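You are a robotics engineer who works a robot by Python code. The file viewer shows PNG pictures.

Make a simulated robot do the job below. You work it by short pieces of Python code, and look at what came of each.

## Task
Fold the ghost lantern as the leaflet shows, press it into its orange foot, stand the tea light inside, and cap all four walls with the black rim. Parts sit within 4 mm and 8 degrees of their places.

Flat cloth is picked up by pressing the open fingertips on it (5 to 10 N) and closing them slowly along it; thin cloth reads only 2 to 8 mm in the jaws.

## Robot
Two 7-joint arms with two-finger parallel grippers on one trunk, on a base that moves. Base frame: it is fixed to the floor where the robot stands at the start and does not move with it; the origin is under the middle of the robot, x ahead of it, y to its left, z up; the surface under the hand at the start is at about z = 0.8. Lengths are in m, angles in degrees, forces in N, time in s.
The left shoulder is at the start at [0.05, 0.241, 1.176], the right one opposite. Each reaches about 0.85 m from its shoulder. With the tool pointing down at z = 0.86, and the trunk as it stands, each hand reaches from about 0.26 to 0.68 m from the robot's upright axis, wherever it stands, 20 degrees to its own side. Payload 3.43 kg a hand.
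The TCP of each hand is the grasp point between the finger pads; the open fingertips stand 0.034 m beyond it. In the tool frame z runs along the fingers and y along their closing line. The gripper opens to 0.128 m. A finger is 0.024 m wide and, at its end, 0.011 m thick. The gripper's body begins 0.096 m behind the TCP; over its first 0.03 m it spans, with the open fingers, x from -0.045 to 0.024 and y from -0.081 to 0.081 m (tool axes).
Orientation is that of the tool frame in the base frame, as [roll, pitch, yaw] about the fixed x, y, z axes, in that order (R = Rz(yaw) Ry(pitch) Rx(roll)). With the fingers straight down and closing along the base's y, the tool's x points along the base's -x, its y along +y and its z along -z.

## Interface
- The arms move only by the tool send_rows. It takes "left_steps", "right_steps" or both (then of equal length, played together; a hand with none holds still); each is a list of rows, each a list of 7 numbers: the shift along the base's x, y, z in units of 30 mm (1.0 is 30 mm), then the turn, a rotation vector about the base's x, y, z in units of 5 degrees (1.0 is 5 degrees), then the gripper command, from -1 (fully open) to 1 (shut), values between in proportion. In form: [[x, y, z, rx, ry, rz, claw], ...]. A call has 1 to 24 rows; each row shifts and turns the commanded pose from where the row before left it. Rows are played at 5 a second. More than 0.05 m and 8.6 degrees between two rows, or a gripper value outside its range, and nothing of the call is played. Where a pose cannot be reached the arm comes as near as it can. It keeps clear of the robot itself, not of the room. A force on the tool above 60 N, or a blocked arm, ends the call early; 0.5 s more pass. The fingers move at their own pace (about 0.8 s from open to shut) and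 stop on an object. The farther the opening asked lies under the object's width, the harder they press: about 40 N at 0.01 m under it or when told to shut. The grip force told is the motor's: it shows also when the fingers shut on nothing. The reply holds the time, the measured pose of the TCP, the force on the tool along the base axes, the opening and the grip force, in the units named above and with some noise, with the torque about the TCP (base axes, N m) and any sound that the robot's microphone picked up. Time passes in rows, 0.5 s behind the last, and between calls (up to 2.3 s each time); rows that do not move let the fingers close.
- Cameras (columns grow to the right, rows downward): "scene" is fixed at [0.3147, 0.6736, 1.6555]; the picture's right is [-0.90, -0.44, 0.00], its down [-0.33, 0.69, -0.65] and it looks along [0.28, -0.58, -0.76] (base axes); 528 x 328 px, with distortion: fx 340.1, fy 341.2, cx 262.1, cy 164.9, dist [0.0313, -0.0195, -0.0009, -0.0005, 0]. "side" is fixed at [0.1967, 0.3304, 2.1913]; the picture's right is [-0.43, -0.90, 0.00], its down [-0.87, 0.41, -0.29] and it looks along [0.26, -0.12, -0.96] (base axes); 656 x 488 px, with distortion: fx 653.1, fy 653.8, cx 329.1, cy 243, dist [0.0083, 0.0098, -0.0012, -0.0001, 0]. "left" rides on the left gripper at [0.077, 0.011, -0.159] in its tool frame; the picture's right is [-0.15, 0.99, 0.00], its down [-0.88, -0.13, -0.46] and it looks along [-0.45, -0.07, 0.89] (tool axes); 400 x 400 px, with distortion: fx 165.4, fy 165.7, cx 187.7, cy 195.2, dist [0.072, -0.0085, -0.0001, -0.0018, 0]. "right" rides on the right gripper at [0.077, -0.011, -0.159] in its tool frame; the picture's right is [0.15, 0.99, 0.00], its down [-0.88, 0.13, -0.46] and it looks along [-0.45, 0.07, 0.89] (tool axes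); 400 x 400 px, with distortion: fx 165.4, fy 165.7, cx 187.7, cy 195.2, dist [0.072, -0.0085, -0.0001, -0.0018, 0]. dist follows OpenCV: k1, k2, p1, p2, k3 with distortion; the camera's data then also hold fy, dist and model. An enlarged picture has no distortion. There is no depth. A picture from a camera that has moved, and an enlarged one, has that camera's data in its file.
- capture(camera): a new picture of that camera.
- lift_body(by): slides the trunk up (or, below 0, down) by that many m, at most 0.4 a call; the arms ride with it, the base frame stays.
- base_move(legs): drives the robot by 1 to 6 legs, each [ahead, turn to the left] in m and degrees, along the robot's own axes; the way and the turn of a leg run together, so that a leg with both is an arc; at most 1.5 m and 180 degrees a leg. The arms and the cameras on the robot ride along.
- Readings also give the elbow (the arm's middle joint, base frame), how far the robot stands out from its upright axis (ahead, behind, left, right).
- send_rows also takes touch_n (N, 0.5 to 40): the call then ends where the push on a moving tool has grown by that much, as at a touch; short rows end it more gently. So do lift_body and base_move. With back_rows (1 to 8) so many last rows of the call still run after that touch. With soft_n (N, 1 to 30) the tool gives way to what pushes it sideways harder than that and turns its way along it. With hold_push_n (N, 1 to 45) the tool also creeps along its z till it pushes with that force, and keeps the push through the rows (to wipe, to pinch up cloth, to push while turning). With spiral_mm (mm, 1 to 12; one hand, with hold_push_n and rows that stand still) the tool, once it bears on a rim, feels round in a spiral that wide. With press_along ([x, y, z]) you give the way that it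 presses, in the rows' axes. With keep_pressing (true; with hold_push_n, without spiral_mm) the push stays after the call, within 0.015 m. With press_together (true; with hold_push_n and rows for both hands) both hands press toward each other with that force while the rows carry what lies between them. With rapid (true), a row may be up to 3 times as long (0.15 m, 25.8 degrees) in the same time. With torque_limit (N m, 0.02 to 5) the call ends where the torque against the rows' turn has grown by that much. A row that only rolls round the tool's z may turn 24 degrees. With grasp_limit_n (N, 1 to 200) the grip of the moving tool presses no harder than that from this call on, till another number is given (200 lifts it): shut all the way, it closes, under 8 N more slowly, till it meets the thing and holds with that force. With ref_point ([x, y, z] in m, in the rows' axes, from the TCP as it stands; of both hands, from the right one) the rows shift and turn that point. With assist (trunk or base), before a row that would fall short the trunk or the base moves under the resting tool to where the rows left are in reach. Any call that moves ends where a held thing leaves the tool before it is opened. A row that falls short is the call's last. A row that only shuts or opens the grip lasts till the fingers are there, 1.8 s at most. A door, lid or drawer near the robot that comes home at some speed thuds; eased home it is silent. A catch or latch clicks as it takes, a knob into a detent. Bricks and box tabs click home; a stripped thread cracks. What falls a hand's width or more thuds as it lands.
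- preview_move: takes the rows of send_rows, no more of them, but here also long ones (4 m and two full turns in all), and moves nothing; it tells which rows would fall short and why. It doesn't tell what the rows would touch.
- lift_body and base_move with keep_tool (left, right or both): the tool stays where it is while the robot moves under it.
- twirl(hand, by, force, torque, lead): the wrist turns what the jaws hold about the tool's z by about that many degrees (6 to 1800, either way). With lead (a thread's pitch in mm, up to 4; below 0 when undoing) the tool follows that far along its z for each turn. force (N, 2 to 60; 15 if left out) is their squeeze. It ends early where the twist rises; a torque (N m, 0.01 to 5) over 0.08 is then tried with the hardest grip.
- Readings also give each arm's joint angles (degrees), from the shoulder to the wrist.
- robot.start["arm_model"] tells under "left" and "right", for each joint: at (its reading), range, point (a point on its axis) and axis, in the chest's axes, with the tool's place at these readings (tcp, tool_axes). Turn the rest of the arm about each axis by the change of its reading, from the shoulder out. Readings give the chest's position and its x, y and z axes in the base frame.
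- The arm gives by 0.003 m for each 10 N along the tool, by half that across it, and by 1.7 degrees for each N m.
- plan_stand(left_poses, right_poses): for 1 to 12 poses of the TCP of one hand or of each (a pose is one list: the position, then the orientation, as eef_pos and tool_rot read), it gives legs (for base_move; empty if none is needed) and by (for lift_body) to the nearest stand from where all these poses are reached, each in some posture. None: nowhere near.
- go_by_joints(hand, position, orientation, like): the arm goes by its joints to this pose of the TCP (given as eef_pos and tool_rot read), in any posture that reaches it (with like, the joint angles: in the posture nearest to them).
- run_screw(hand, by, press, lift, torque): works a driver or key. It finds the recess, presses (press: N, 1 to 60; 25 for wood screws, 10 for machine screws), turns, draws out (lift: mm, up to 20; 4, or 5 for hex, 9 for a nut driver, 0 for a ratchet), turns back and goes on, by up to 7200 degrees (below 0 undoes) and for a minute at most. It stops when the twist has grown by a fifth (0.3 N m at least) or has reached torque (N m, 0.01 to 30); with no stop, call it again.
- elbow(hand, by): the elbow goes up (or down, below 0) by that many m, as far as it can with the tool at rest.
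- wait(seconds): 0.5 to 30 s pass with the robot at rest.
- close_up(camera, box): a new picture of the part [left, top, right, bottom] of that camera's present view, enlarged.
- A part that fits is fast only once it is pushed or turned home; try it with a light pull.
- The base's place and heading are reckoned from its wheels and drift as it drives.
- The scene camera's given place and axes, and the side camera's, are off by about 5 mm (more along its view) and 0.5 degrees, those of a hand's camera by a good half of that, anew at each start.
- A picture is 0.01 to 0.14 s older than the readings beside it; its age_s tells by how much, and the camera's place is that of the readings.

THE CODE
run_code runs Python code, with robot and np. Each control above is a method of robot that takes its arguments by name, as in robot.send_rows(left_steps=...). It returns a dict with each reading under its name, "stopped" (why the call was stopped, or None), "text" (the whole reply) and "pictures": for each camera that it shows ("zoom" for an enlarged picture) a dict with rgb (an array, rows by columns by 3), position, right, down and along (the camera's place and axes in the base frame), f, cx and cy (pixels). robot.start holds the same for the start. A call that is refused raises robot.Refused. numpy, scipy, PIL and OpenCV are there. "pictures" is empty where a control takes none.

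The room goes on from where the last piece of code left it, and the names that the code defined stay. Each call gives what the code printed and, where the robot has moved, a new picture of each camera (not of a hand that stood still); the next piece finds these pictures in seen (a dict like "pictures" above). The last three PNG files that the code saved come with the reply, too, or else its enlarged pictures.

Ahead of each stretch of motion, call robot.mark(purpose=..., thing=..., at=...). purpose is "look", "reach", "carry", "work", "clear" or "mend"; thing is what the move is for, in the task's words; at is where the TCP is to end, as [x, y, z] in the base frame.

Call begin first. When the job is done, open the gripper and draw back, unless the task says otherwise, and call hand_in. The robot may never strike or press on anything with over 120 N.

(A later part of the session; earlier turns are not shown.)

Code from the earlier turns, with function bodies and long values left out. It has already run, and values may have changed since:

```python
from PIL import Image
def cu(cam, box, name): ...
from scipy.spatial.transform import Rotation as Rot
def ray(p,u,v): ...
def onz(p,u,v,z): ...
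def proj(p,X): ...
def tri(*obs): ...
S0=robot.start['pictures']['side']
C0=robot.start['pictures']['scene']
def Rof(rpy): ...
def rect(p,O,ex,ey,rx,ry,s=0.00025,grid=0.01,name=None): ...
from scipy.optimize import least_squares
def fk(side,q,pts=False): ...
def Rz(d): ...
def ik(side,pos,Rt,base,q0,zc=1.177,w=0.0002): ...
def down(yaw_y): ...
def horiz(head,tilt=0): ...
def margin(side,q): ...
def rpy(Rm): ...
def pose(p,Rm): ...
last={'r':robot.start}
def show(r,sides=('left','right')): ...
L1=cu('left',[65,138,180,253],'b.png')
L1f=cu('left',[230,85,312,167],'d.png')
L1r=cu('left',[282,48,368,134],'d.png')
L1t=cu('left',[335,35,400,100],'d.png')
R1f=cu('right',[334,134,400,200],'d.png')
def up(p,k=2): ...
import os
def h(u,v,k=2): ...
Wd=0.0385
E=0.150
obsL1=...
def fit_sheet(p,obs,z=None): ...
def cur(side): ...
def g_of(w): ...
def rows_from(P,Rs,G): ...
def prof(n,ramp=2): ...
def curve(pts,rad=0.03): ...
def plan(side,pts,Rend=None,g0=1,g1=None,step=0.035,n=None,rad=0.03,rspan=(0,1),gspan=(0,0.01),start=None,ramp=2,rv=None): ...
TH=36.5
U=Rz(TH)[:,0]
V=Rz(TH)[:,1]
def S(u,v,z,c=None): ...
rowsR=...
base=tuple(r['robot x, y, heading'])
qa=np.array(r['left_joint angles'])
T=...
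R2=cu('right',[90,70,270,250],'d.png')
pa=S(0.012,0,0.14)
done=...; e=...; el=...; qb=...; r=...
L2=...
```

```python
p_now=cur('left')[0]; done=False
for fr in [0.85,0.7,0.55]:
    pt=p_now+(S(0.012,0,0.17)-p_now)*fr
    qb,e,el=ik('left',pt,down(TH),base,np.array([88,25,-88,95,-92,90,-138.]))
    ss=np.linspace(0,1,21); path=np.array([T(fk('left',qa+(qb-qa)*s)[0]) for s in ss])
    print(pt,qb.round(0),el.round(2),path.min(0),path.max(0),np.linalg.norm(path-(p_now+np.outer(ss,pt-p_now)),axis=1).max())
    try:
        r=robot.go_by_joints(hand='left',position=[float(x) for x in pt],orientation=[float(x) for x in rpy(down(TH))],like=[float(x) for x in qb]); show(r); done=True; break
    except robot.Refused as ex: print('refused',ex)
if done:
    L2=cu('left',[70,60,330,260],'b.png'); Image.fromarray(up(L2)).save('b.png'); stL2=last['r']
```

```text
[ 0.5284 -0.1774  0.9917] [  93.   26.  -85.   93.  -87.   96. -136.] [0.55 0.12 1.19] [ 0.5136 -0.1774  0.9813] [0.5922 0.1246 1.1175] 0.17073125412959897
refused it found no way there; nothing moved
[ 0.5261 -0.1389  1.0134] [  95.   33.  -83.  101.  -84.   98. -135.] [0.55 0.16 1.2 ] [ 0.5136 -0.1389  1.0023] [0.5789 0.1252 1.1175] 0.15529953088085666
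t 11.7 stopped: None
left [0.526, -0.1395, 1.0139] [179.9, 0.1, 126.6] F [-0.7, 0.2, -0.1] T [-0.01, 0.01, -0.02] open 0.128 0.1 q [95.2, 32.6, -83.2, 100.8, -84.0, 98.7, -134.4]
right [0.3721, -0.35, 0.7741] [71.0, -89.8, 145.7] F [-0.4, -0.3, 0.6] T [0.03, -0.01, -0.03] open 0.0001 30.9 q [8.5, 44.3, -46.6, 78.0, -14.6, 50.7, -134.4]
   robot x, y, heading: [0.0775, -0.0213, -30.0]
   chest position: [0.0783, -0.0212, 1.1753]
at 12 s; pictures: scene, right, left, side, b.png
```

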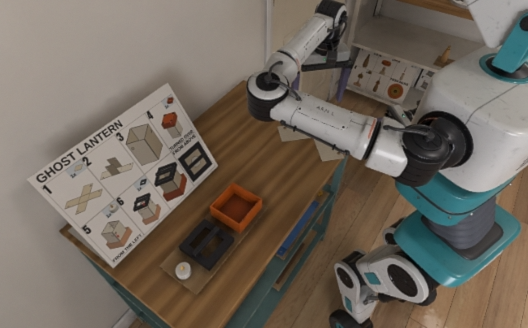

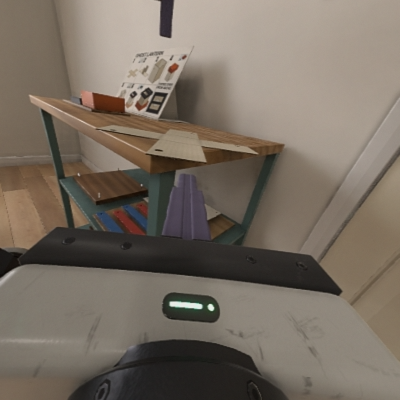

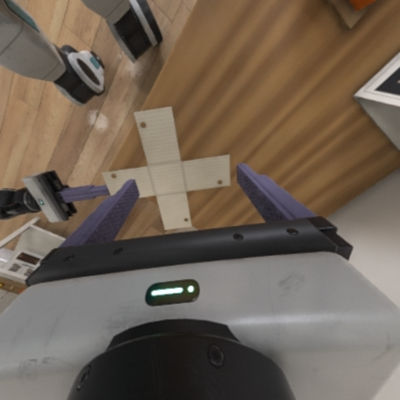

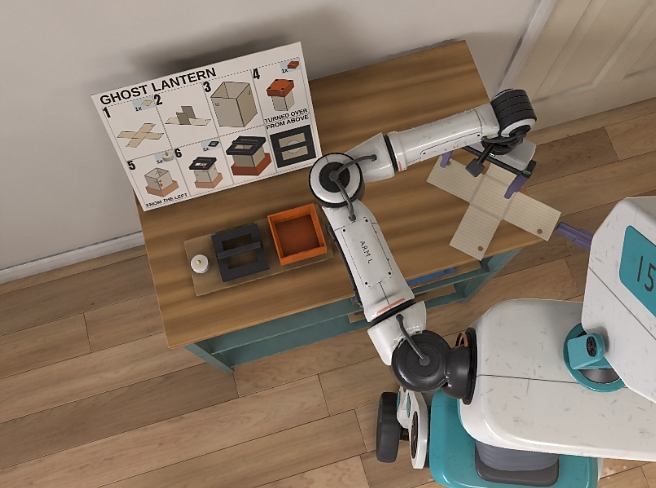

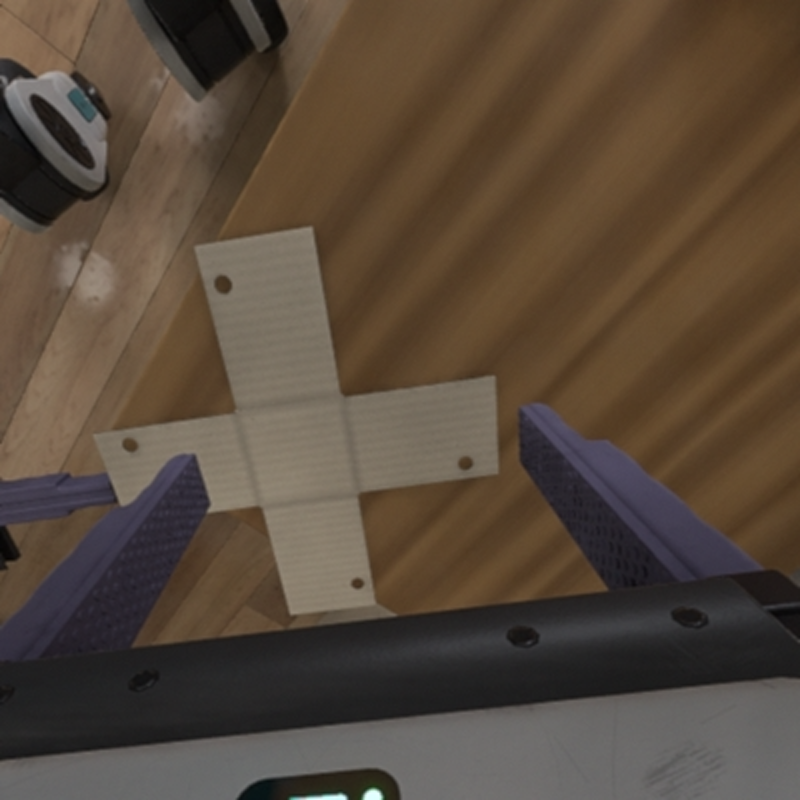

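```python
L2=cu('left',[97,100,237,240],'a.png'); Image.fromarray(up(L2)).save('a.png')
Lf=cu('left',[10,160,115,235],'b.png')
pr,Rr_=cur('right')
rect(Lf,pr+0.012*Rr_[:,0],Rr_[:,2],Rr_[:,1],(-0.16,0.06),(-0.09,0.09),name='b.png')
Rf=cu('right',[120,0,200,70],'c.png')
Lp1=cu('left',[40,165,150,275],'d.png'); Lp2=cu('left',[225,150,335,260],'d.png'); os.remove('d.png')
pl,Rl_=cur('left')
i3=rect(Lp2,pl+0.064*Rl_[:,1],Rl_[:,0],Rl_[:,2],(-0.04,0.04),(-0.10,0.06))
i4=rect(Lp1,pl-0.064*Rl_[:,1],Rl_[:,0],Rl_[:,2],(-0.04,0.04),(-0.10,0.06))
i5=rect(Rf,pl-0.075*Rl_[:,1],Rl_[:,0],Rl_[:,2],(-0.04,0.04),(-0.10,0.06))
Image.fromarray(np.hstack([i3,i4,i5])).save('c.png')
```

```text
at 12 s; pictures: a.png, b.png, c.png
```

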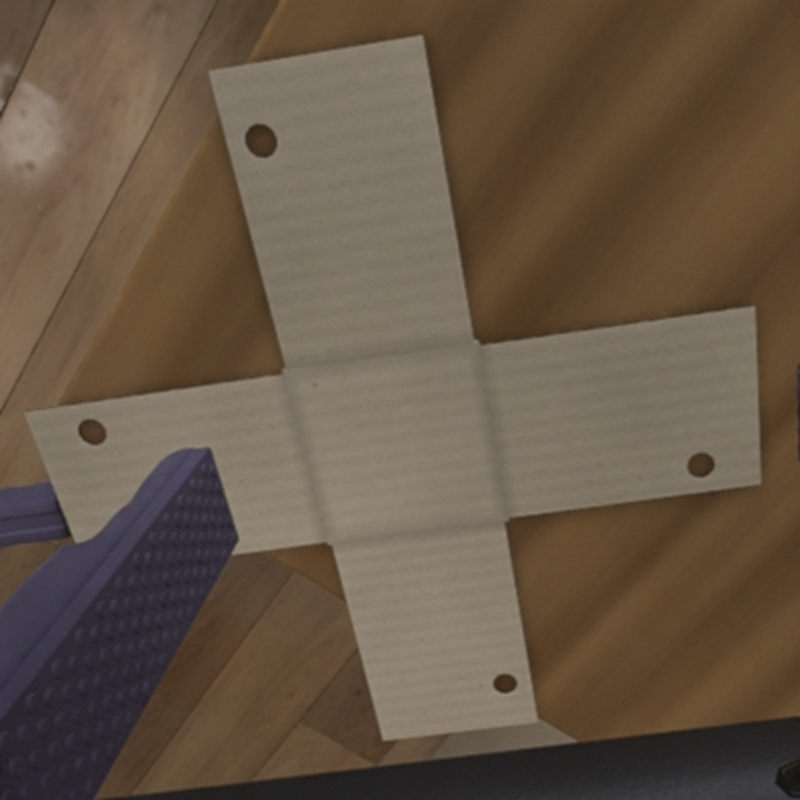

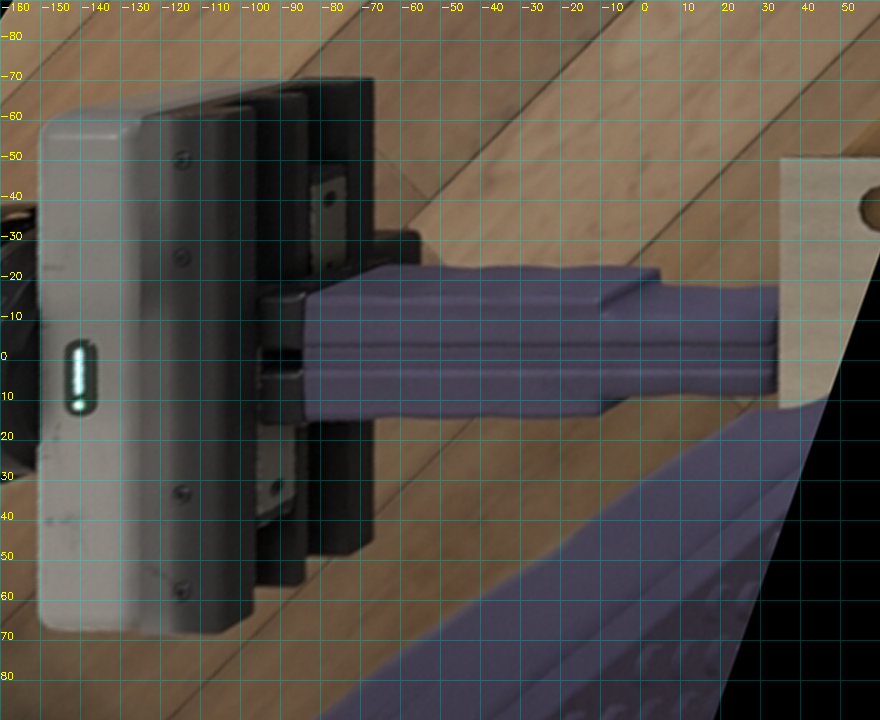

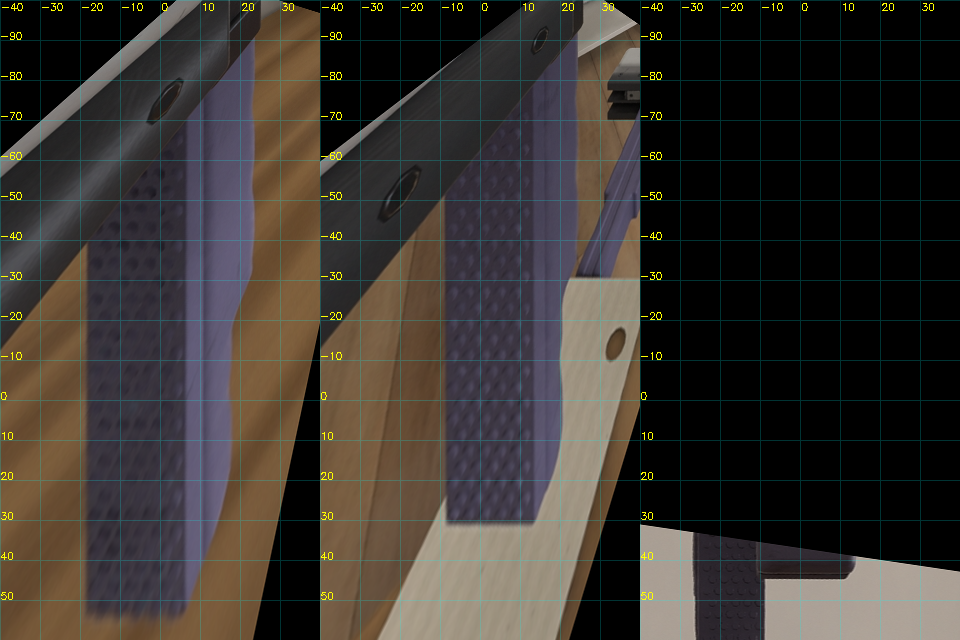

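```python
obsL2=[((-E,Wd),h(24,412)),((-Wd,E),h(208,72)),((Wd,E),h(422,35)),((E,Wd),h(755,306)),((E,-Wd),h(761,484)),((Wd,-E),h(537,722)),((-Wd,-E),h(383,741)),((-.04,.04),h(281,369)),((.04,.04),h(478,339)),((.04,-.04),h(509,520)),((-.04,-.04),h(328,545))]
print(fit_sheet(L2,obsL2))
rows=plan('left',[S(0.012,0,0.10),S(0.012,0,0.041)],down(TH),g0=1,step=0.028,rad=0.05)
print(robot.preview_move(left_steps=rows)['text'])
r=robot.send_rows(left_steps=rows); show(r,['left'])
r=robot.send_rows(left_steps=[[0,0,0,0,0,0,1]]*5,hold_push_n=14,keep_pressing=True); show(r,['left'])
```

```text
(array([ 0.5158, -0.2257,  0.7937, 36.4583]), np.float64(1.5399798465005574))
every row is in reach
t 13.9 stopped: None
left [0.5306, -0.2159, 0.8398] [179.8, -0.2, 126.6] F [0.7, -1.0, 0.9] T [0.03, 0.02, 0.02] open 0.0001 27.5 q [79.4, 17.9, -93.2, 82.0, -99.2, 82.5, -138.3]
   left joints allow a turn about the tool's z of: [30.0, -330.0]
   robot x, y, heading: [0.0775, -0.0214, -30.0]
   chest position: [0.0783, -0.0213, 1.1753]
t 15.0 stopped: None
left [0.5311, -0.2177, 0.8347] [179.8, -0.1, 126.6] F [-1.3, 2.9, 14.6] T [0.09, 0.0, 0.03] open 0.0001 27.3 q [78.9, 17.8, -93.4, 81.7, -99.6, 82.1, -138.4]
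   left joints allow a turn about the tool's z of: [30.0, -330.0]
   robot x, y, heading: [0.0775, -0.0213, -30.0]
   chest position: [0.0789, -0.0212, 1.1762]
at 15 s; pictures: scene, right, left, side
```

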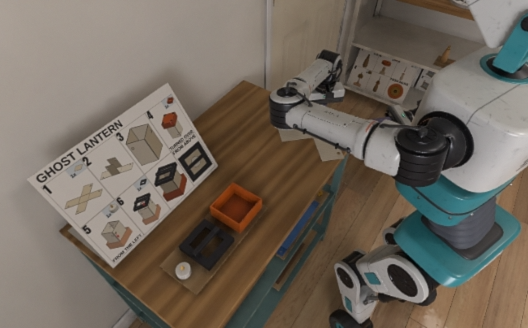

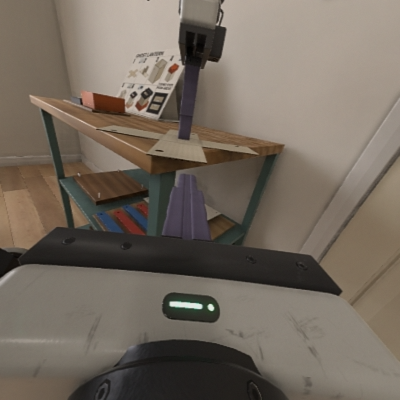

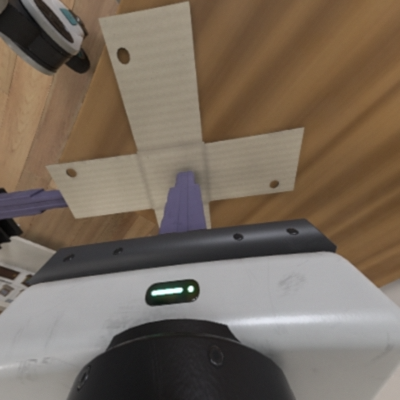

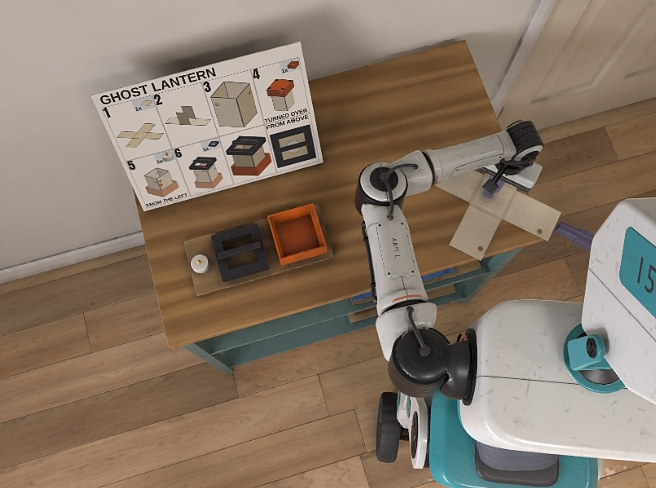

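```python
L3=cu('left',[35,0,315,280],'a.png'); Image.fromarray(up(L3,3)).save('a.png'); stL3=last['r']
L3b=cu('left',[125,125,225,225],'b.png'); Image.fromarray(up(L3b)).save('b.png')
Image.fromarray(np.hstack([up(Lp1)[:400],up(Lp2)[:400]])).save('c.png')
```

```text
at 15 s; pictures: a.png, b.png, c.png
```

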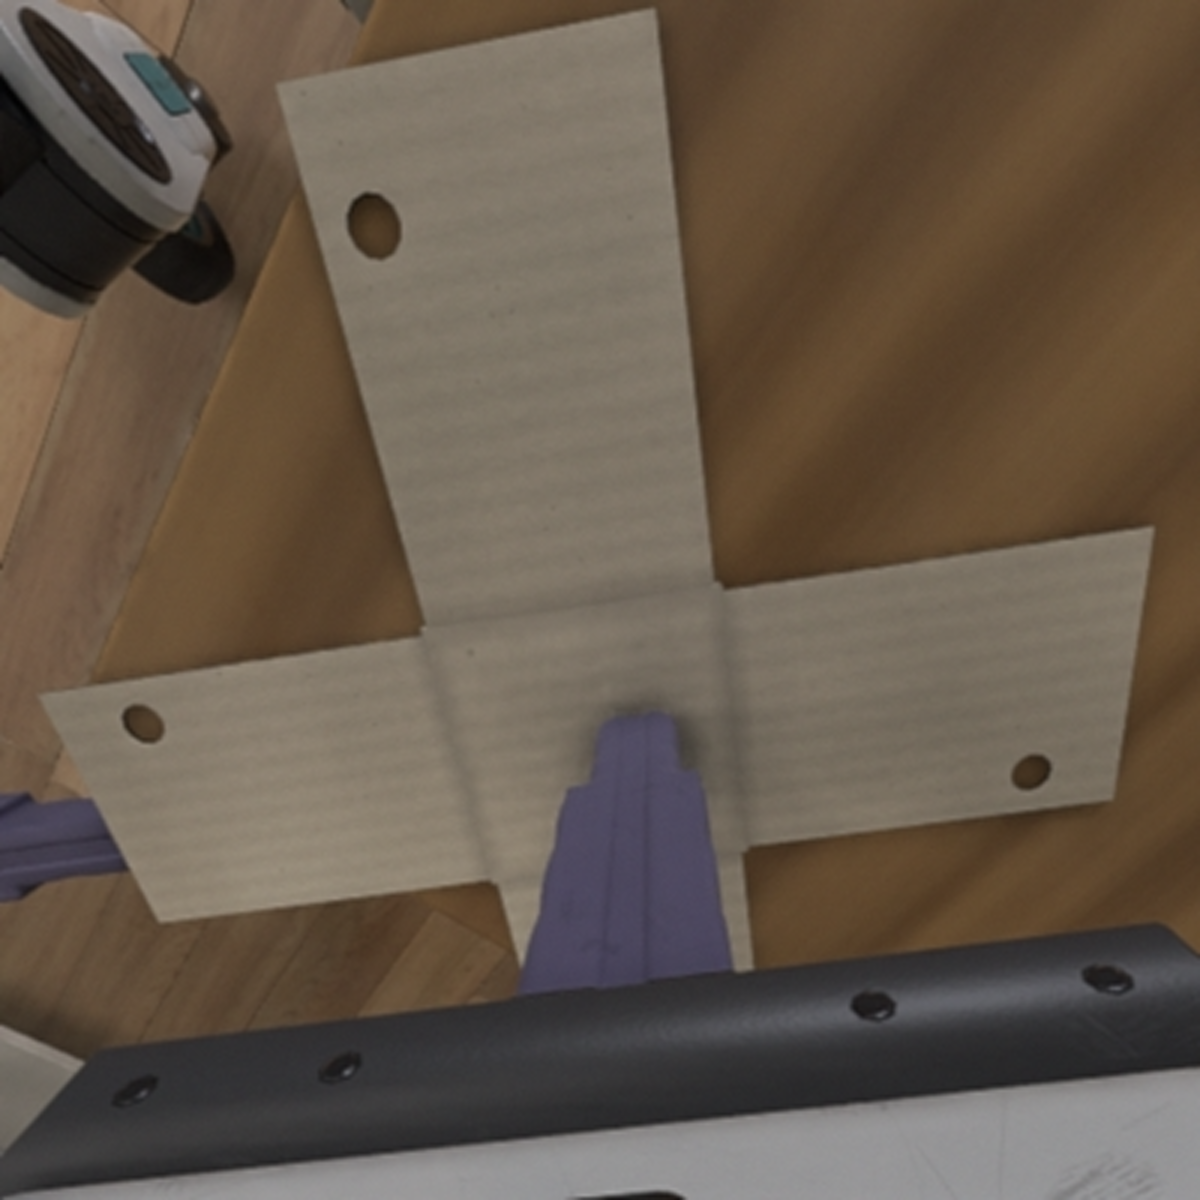

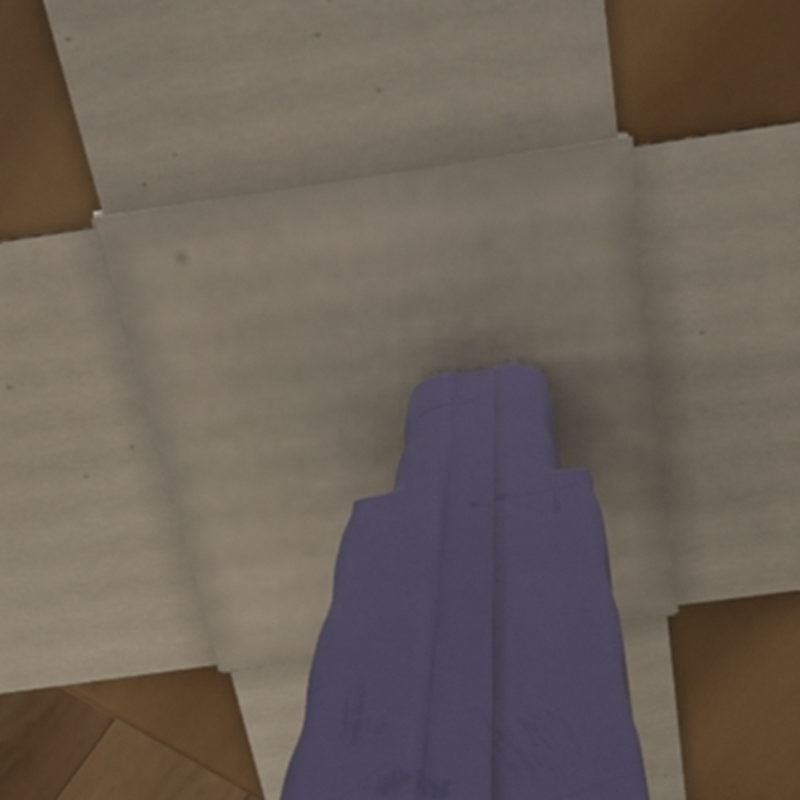

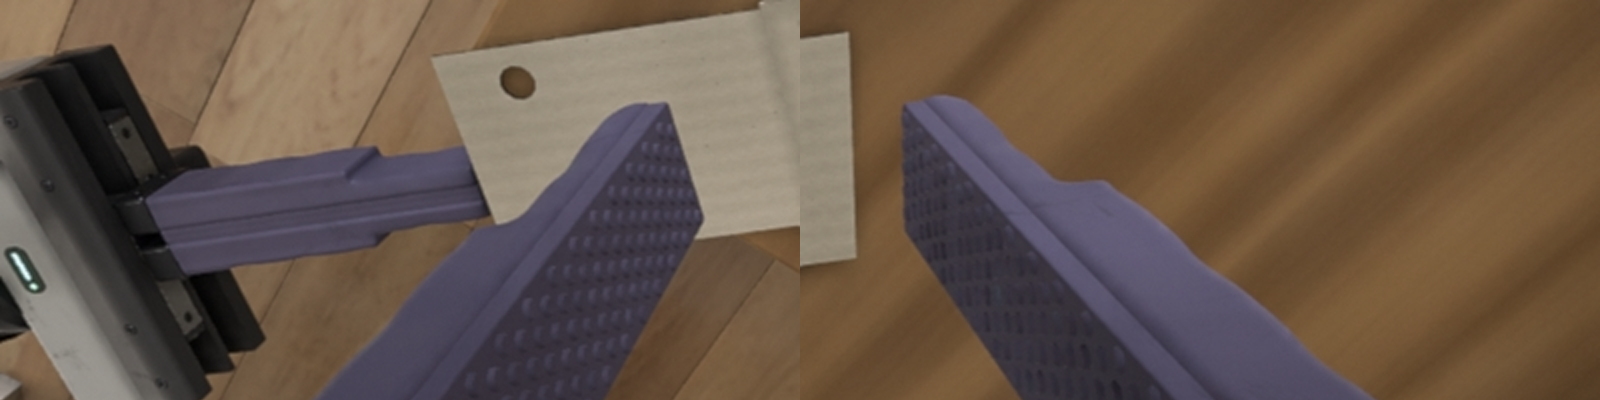

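```python
obsL3=[((-E,Wd),h(39,694,3)),((-E,-Wd),h(160,923,3)),((-Wd,E),h(276,85,3)),((Wd,E),h(655,8,3)),((E,Wd),h(1154,526,3)),((E,-Wd),h(1113,799,3))]
obsL3b=[((-.04,.04),h(91,212)),((.04,.04),h(632,133)),((.04,-.04),h(679,613)),((-.04,-.04),h(218,672))]
padL=[(Lp1,(1,-1),h(666,102)),(Lp1,(-1,-1),h(704,218)),(Lp2,(1,1),h(903-800,105)),(Lp2,(-1,1),h(905-800,230))]
def corr(p,x):
    Rc=np.stack([p['right'],p['down'],p['along']],1); Rn=Rc@Rot.from_rotvec(x[3:6]).as_matrix()
    q=dict(p); q['position']=np.array(p['position'])+Rc@x[:3]; q['right'],q['down'],q['along']=Rn.T; return q
plo,Rlo=pl.copy(),Rl_.copy(); plc,Rlc=cur('left')
def resid(x):
    res=[]
    sc=x[11]
    for p,obs in [(L1,obsL1),(L2,obsL2),(L3,obsL3),(L3b,obsL3b)]:
        P=np.array([x[6:9]+Rz(x[9])@np.array([a[0],a[1],0])*sc for a,b in obs]); q=corr(p,x)
        res+=list(((proj(q,P)-np.array([b for a,b in obs]))/p['f']/0.002).ravel())
    for p,a,b in padL:
        res+=list((proj(corr(p,x),plo+Rlo@np.array([a[0]*x[10],a[1]*x[12],0.034]))[0]-b)/p['f']/0.002)
    res+=list((proj(corr(L3b,x),plc+Rlc@np.array([x[10],0,0.034]))[0]-h(476,371))/L3b['f']/0.002)
    res+=list(x[:3]/0.003)+list(x[3:6]/0.005)+[(x[8]-0.801)/0.0005,(x[12]-0.064)/0.002]
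    return np.array(res)
s=least_squares(resid,np.r_[np.zeros(6),0.52,-0.223,0.8,36.5,0.012,1,0.064]); print(s.x,np.degrees(s.x[3:6])); print(s.fun.round(1))
```

```text
[ 0.0014  0.0007 -0.0092 -0.003   0.0065  0.0013  0.5201 -0.2218  0.8012
 36.5754  0.0114  1.0035  0.0651] [-0.1699  0.3734  0.076 ]
[-1.8  0.2 -1.4 -0.1 -1.4 -0.7 -1.4 -0.4 -0.9 -0.5 -0.9 -1.  -1.2  0.5
 -1.3  0.5  1.6  0.9  1.9 -0.1  2.4  0.5  1.9  0.2  1.6 -0.1  2.3 -0.2
  2.  -0.3  2.9  1.5  2.   2.2  1.2  0.6  2.3  0.2 -1.3  0.  -0.1 -0.7
 -0.6 -2.   0.4 -0.3 -1.7 -0.  -2.  -1.2  0.9  1.8 -1.8  1.2 -2.  -1.2
  1.2 -1.2  1.3  1.   0.5  0.5  0.9  0.9  0.7  0.3 -3.5 -0.9  0.5  0.2
 -3.1 -0.6  1.3  0.3  0.3  0.5]
at 15 s; pictures: none, as the robot has not moved
```

```python
views=[(L1,obsL1,0),(L2,obsL2,1),(L3,obsL3,2),(L3b,obsL3b,3)]
def resid(x):
    res=[]; sc=x[11]
    for p,obs,k in views:
        P=np.array([x[6:9]+Rz(x[9])@np.array([a[0],a[1],0])*sc for a,b in obs]); q=corr(p,x[:6]+x[13+6*k:19+6*k])
        res+=list(((proj(q,P)-np.array([b for a,b in obs]))/p['f']/0.002).ravel())
    for i,(p,a,b) in enumerate(padL):
        k=4+i//2
        res+=list((proj(corr(p,x[:6]+x[13+6*k:19+6*k]),plo+Rlo@np.array([a[0]*x[10],a[1]*x[12],0.034]))[0]-b)/p['f']/0.002)
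    res+=list((proj(corr(L3b,x[:6]+x[31:37]),plc+Rlc@np.array([x[10],0,0.034]))[0]-h(476,371))/L3b['f']/0.002)
    res+=list(x[:3]/[0.003,0.003,0.008])+list(x[3:6]/0.005)+[(x[8]-0.801)/0.0005,(x[12]-0.064)/0.001]
    res+=list(x[13:]/np.tile([0.0003]*3+[0.0015]*3,6))
    return np.array(res)
s=least_squares(resid,np.r_[np.zeros(6),0.52,-0.223,0.8,36.5,0.012,1,0.064,np.zeros(36)]); print(s.x[:13],np.degrees(s.x[3:6])); print(s.fun.round(1))
XL=s.x[:6].copy(); print(L3['position'],L3b['position'],L3['along'],L3b['along'],Rlc.T@(L3['position']-plc),Rlc.T@L3['along'],Rlo.T@(L2['position']-plo),Rlo.T@L2['along'])
c0=np.array([0.520,-0.222,0.801])
def headon(c,thmax,v=0.0,r=0.085):
    pts=[]
    for a in np.radians(np.arange(0,91,10)):
        pts.append(S(-0.041-r*np.cos(a)-0.034,v,r*np.sin(a)-0.012,c))
    pts.append(S(-0.041+(r-0.024)*np.tan(np.radians(thmax-90))-0.034,v,r-0.012,c))
    return pts
pts=[S(-0.160,-0.014,-0.025)]+headon(c0,100,-0.014)
rows=plan('right',pts,horiz(TH),step=0.012,rad=0.012)
print(len(rows),robot.preview_move(right_steps=rows)['text'])
robot.mark(purpose='work',thing='first wall of the lantern sheet',at=[float(x) for x in pts[-1]])
r=robot.send_rows(right_steps=rows); show(r)
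L4=cu('left',[60,60,260,260],'a.png'); Image.fromarray(up(L4)).save('a.png')
```

```text
[ 0.0019  0.0013 -0.0075  0.0004  0.0035 -0.0011  0.5195 -0.222   0.801
 36.6216  0.0114  1.0001  0.0645] [ 0.0229  0.1994 -0.063 ]
[ 0.1  0.2  0.3 -0.2 -0.1 -0.4 -0.4 -0.  -0.2 -0.1 -0.2 -0.5 -0.4  0.7
 -0.1  0.6 -0.3  0.1  0.  -0.8  0.5 -0.1  0.2 -0.1  0.  -0.2  0.6 -0.2
  0.3 -0.4  1.   0.9  0.2  1.7 -0.5  0.4  0.5 -0.1 -0.5  0.2  0.  -0.2
 -0.2 -0.8  0.   0.1 -0.   0.1 -0.   0.   0.9  1.  -1.   0.4 -1.2 -0.7
  1.2 -0.9  0.9  0.2 -0.   0.   0.4  0.4  0.3  0.1 -1.4 -0.5  0.6  0.4
 -0.9  0.1  0.7 -0.2 -0.   0.5 -0.3  0.  -0.1 -0.1 -0.8 -0.2  1.   0.4
  0.1 -0.8  1.9  0.2 -0.6 -0.6 -1.   1.1 -1.1  0.1 -1.2 -0.4  0.8  0.4
 -1.  -0.4  0.6  0.1  0.2 -0.2  0.7  0.   0.5  0.4 -0.1 -0.4  0.5  0.2]
[ 0.4945 -0.1494  0.9945] [ 0.4945 -0.1494  0.9945] [ 0.2179 -0.398  -0.8912] [ 0.2179 -0.398  -0.8912] [ 0.0769  0.0119 -0.1596] [-0.451  -0.0655  0.8902] [ 0.0771  0.0104 -0.158 ] [-0.4486 -0.0675  0.8912]
18 every row is in reach
t 19.3 stopped: None
left [0.5311, -0.2178, 0.8347] [179.7, -0.1, 126.6] F [-0.6, 2.7, 13.1] T [0.08, 0.03, 0.02] open 0.0001 28.0 q [78.9, 17.8, -93.4, 81.7, -99.6, 82.1, -138.4]
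right [0.4783, -0.2718, 0.8727] [-38.6, -89.7, -104.8] F [-0.8, -0.5, 1.0] T [-0.01, -0.03, 0.0] open 0.0001 31.0 q [23.5, 39.3, -55.9, 93.5, -20.5, 25.9, -119.5]
   right joints allow a turn about the tool's z of: [360.0, -80.0]
   robot x, y, heading: [0.0775, -0.0213, -30.0]
   chest position: [0.0789, -0.0212, 1.1763]
at 19 s; pictures: scene, right, side, a.png
```

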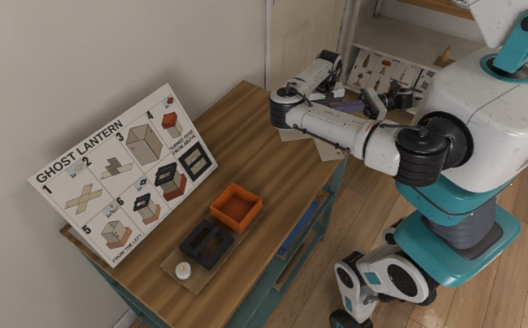

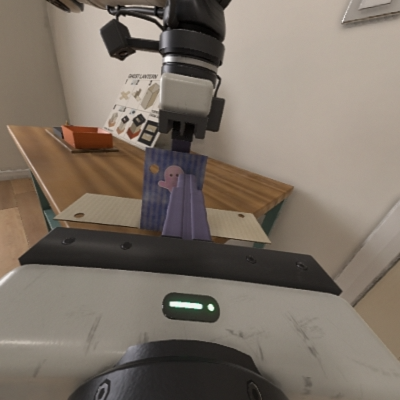

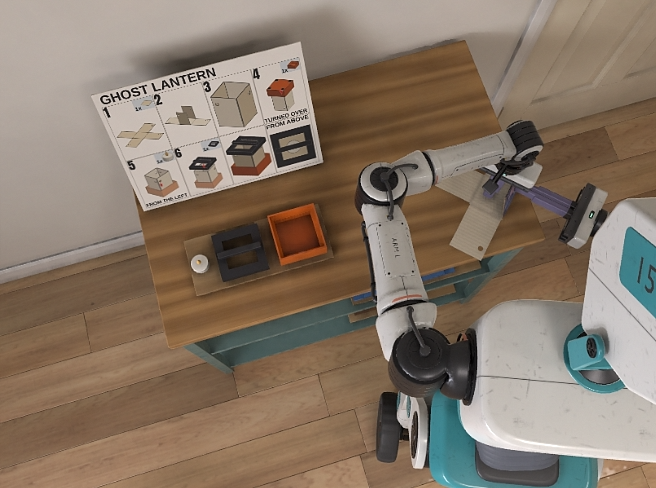

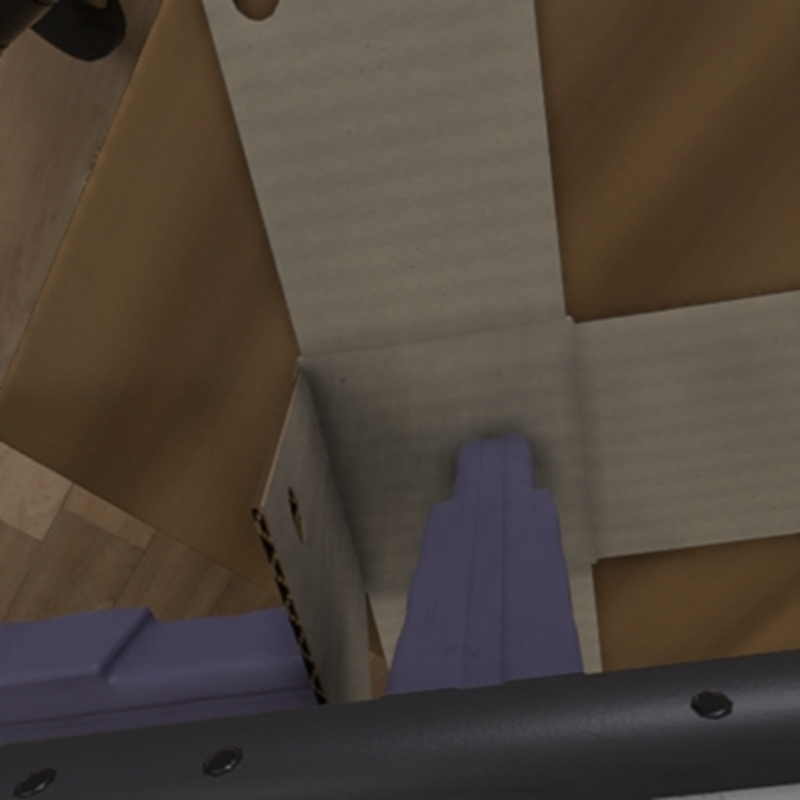

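```python
def onplane(p,uv,O,n):
    o,d=ray(p,*uv); return o+d*((np.array(O)-o)@n)/(d@n)
def uvz(X,c=None):
    d=np.array(X)-(c0 if c is None else c); return np.array([d@U,d@V,d[2]])
X=uvz(onplane(corr(L4,XL),h(257,510),S(0,Wd,0),V)); print(X,np.degrees(np.arctan2(X[2],-(X[0]+0.04))))
print('tip',uvz(cur('right')[0])+[0.034,0,0])
robot.mark(purpose='clear',thing='first wall of the lantern sheet',at=[float(x) for x in S(-0.125,-0.014,0.071)])
r=robot.send_rows(right_steps=plan('right',[S(-0.125,-0.014,0.071)],horiz(TH),step=0.025,ramp=1)); show(r)
L5=cu('left',[20,60,240,280],'a.png'); Image.fromarray(up(L5)).save('a.png')
```

```text
[-0.0171  0.0385  0.1086] 101.91598924438016
tip [-0.0291 -0.0152  0.0717]
t 20.5 stopped: None
left [0.531, -0.2178, 0.8347] [179.8, -0.1, 126.6] F [-0.8, 3.7, 13.9] T [0.09, 0.05, 0.0] open 0.0001 27.5 q [78.9, 17.8, -93.4, 81.7, -99.6, 82.1, -138.4]
right [0.4278, -0.3079, 0.8731] [-151.2, -89.7, 7.4] F [0.1, 0.2, -0.2] T [-0.01, 0.0, 0.0] open 0.0001 31.5 q [15.9, 47.8, -49.8, 98.3, -18.2, 30.4, -121.3]
   right joints allow a turn about the tool's z of: [350.0, -80.0]
   robot x, y, heading: [0.0775, -0.0213, -30.0]
   chest position: [0.0789, -0.0212, 1.1763]
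at 21 s; pictures: scene, right, side, a.png
```

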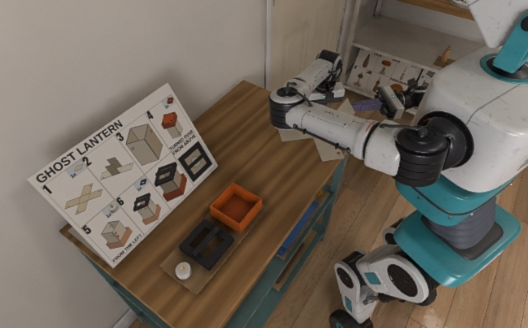

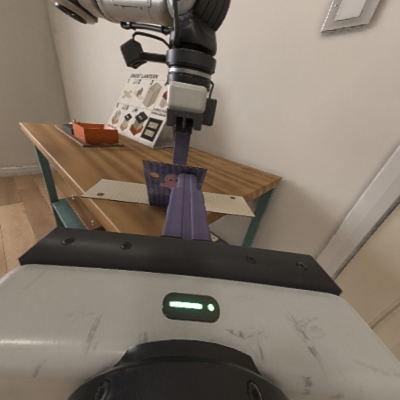

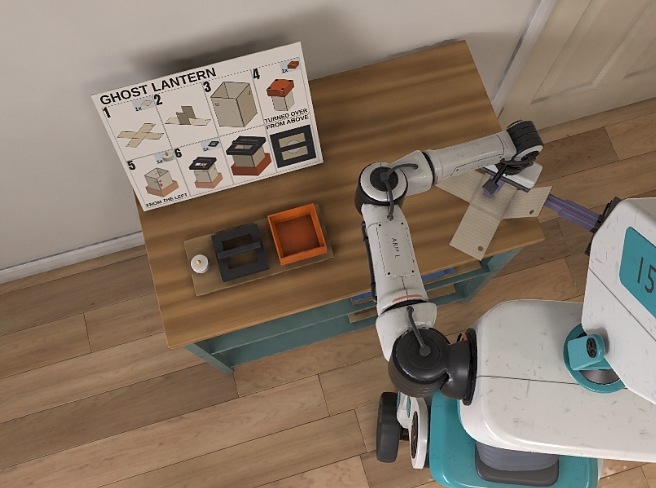

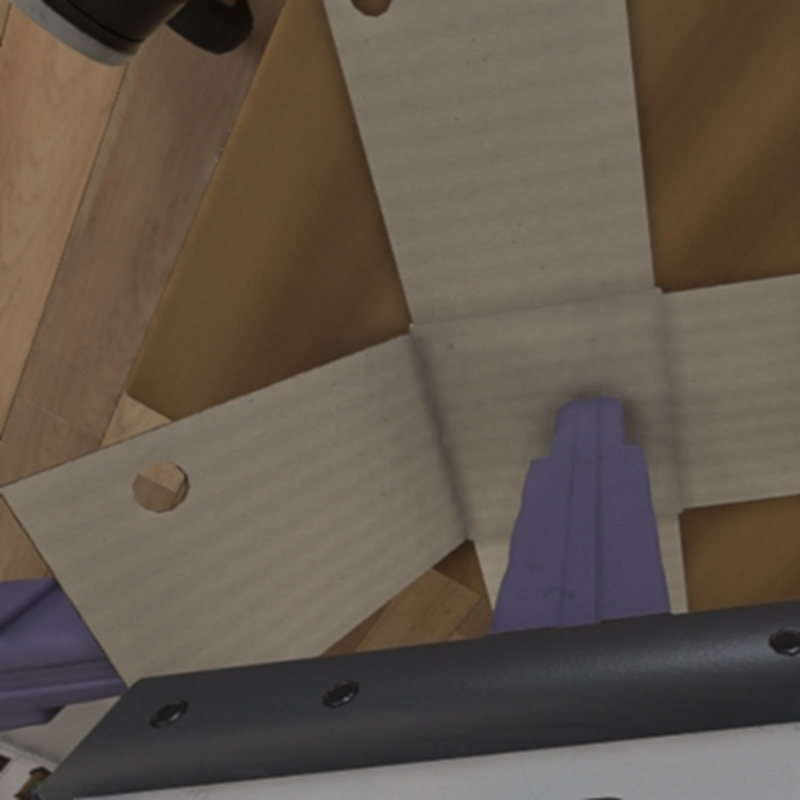

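```python
X=uvz(onplane(corr(L5,XL),h(1,489),S(0,Wd,0),V)); print(X,np.degrees(np.arctan2(X[2],-(X[0]+0.04))))
t=uvz(cur('right')[0])+[0.034,0,0.012]; print('tip top',t,np.degrees(np.arctan2(t[2],-(t[0]+0.04))))
a=cu('right',[135,140,225,230],'a.png'); Image.fromarray(up(a)).save('a.png')
cu('scene',[315,85,385,145],'b.png'); cu('side',[490,160,600,240],'c.png');
```

```text
[-0.0928  0.0385  0.0961] 61.20104185000083
tip top [-0.0912 -0.0142  0.0841] 58.66157710378408
at 21 s; pictures: a.png, b.png, c.png
```

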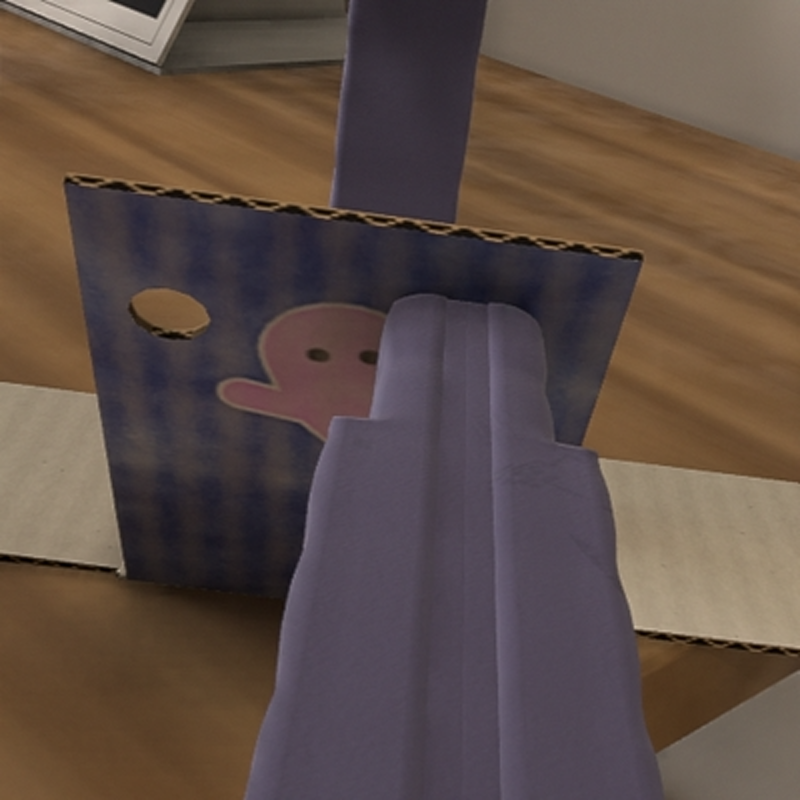

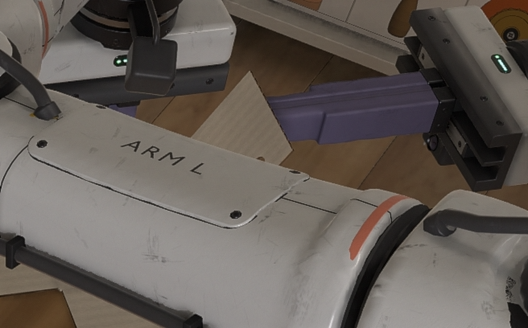

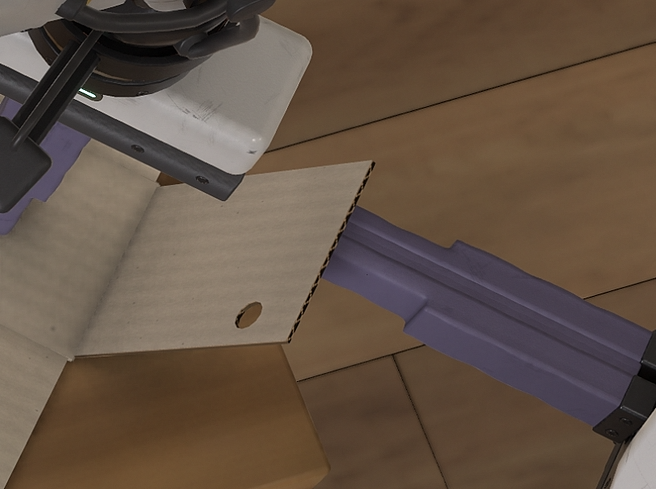

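```python
robot.mark(purpose='clear',thing='first wall of the lantern sheet',at=[float(x) for x in S(-0.165,-0.012,0.055)])
r=robot.send_rows(right_steps=plan('right',[S(-0.165,-0.012,0.055)],horiz(TH),step=0.025,ramp=1)); show(r)
L6=cu('left',[0,60,220,280],'a.png'); Image.fromarray(up(L6)).save('a.png')
```

```text
t 21.5 stopped: None
left [0.531, -0.2178, 0.8347] [179.8, 0.0, 126.7] F [-0.1, 3.2, 13.4] T [0.06, 0.02, -0.03] open 0.0001 27.3 q [79.0, 17.8, -93.4, 81.7, -99.6, 82.1, -138.4]
right [0.3949, -0.3291, 0.8558] [114.8, -89.9, 101.7] F [-0.6, 0.5, -0.1] T [-0.03, -0.02, -0.01] open 0.0001 31.6 q [10.9, 51.2, -47.2, 96.4, -13.9, 36.8, -127.0]
   right joints allow a turn about the tool's z of: [350.0, -80.0]
   robot x, y, heading: [0.0775, -0.0213, -30.0]
   chest position: [0.0789, -0.0212, 1.1761]
at 22 s; pictures: scene, right, side, a.png
```

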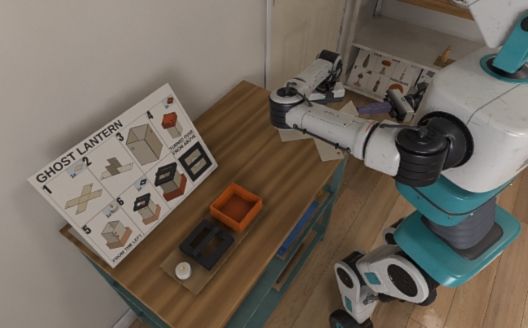

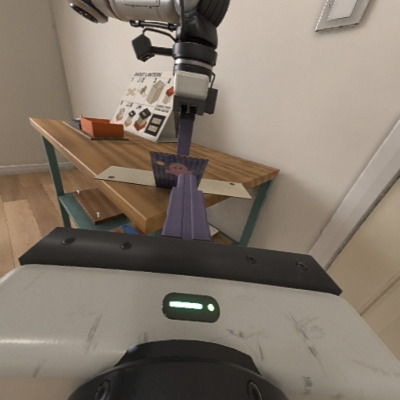

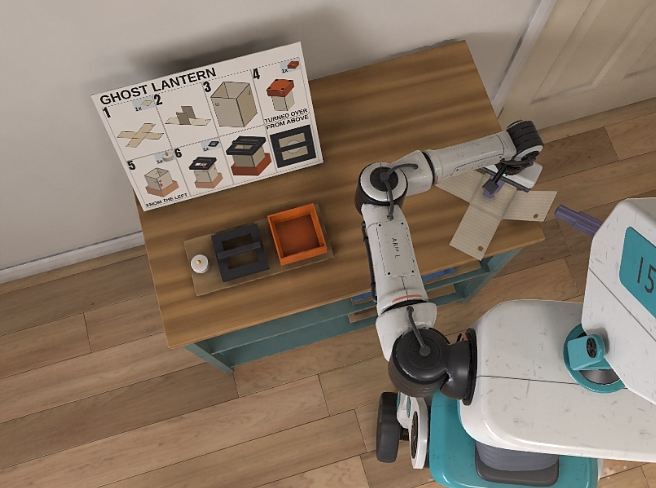

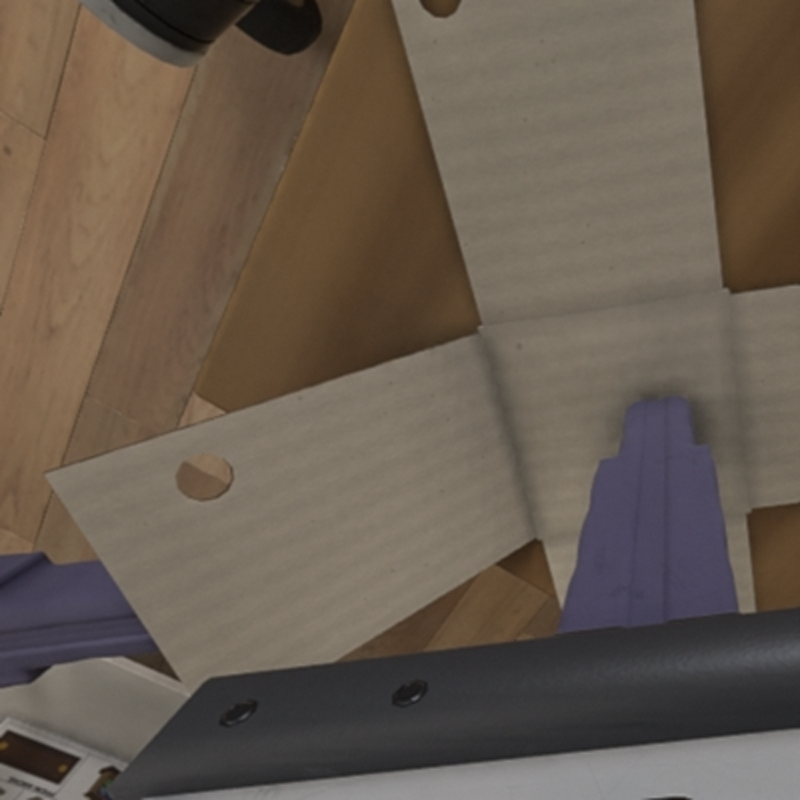

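```python
X=uvz(onplane(corr(L6,XL),h(46,472),S(0,Wd,0),V)); print(X,np.degrees(np.arctan2(X[2],-(X[0]+0.04))))
Image.fromarray(up(L1f)).save('a.png'); Image.fromarray(up(L1r)).save('b.png'); Image.fromarray(np.hstack([up(L1t),up(R1f)])).save('c.png')
```

```text
[-0.1095  0.0385  0.0837] 50.262480022203924
at 22 s; pictures: a.png, b.png, c.png
```

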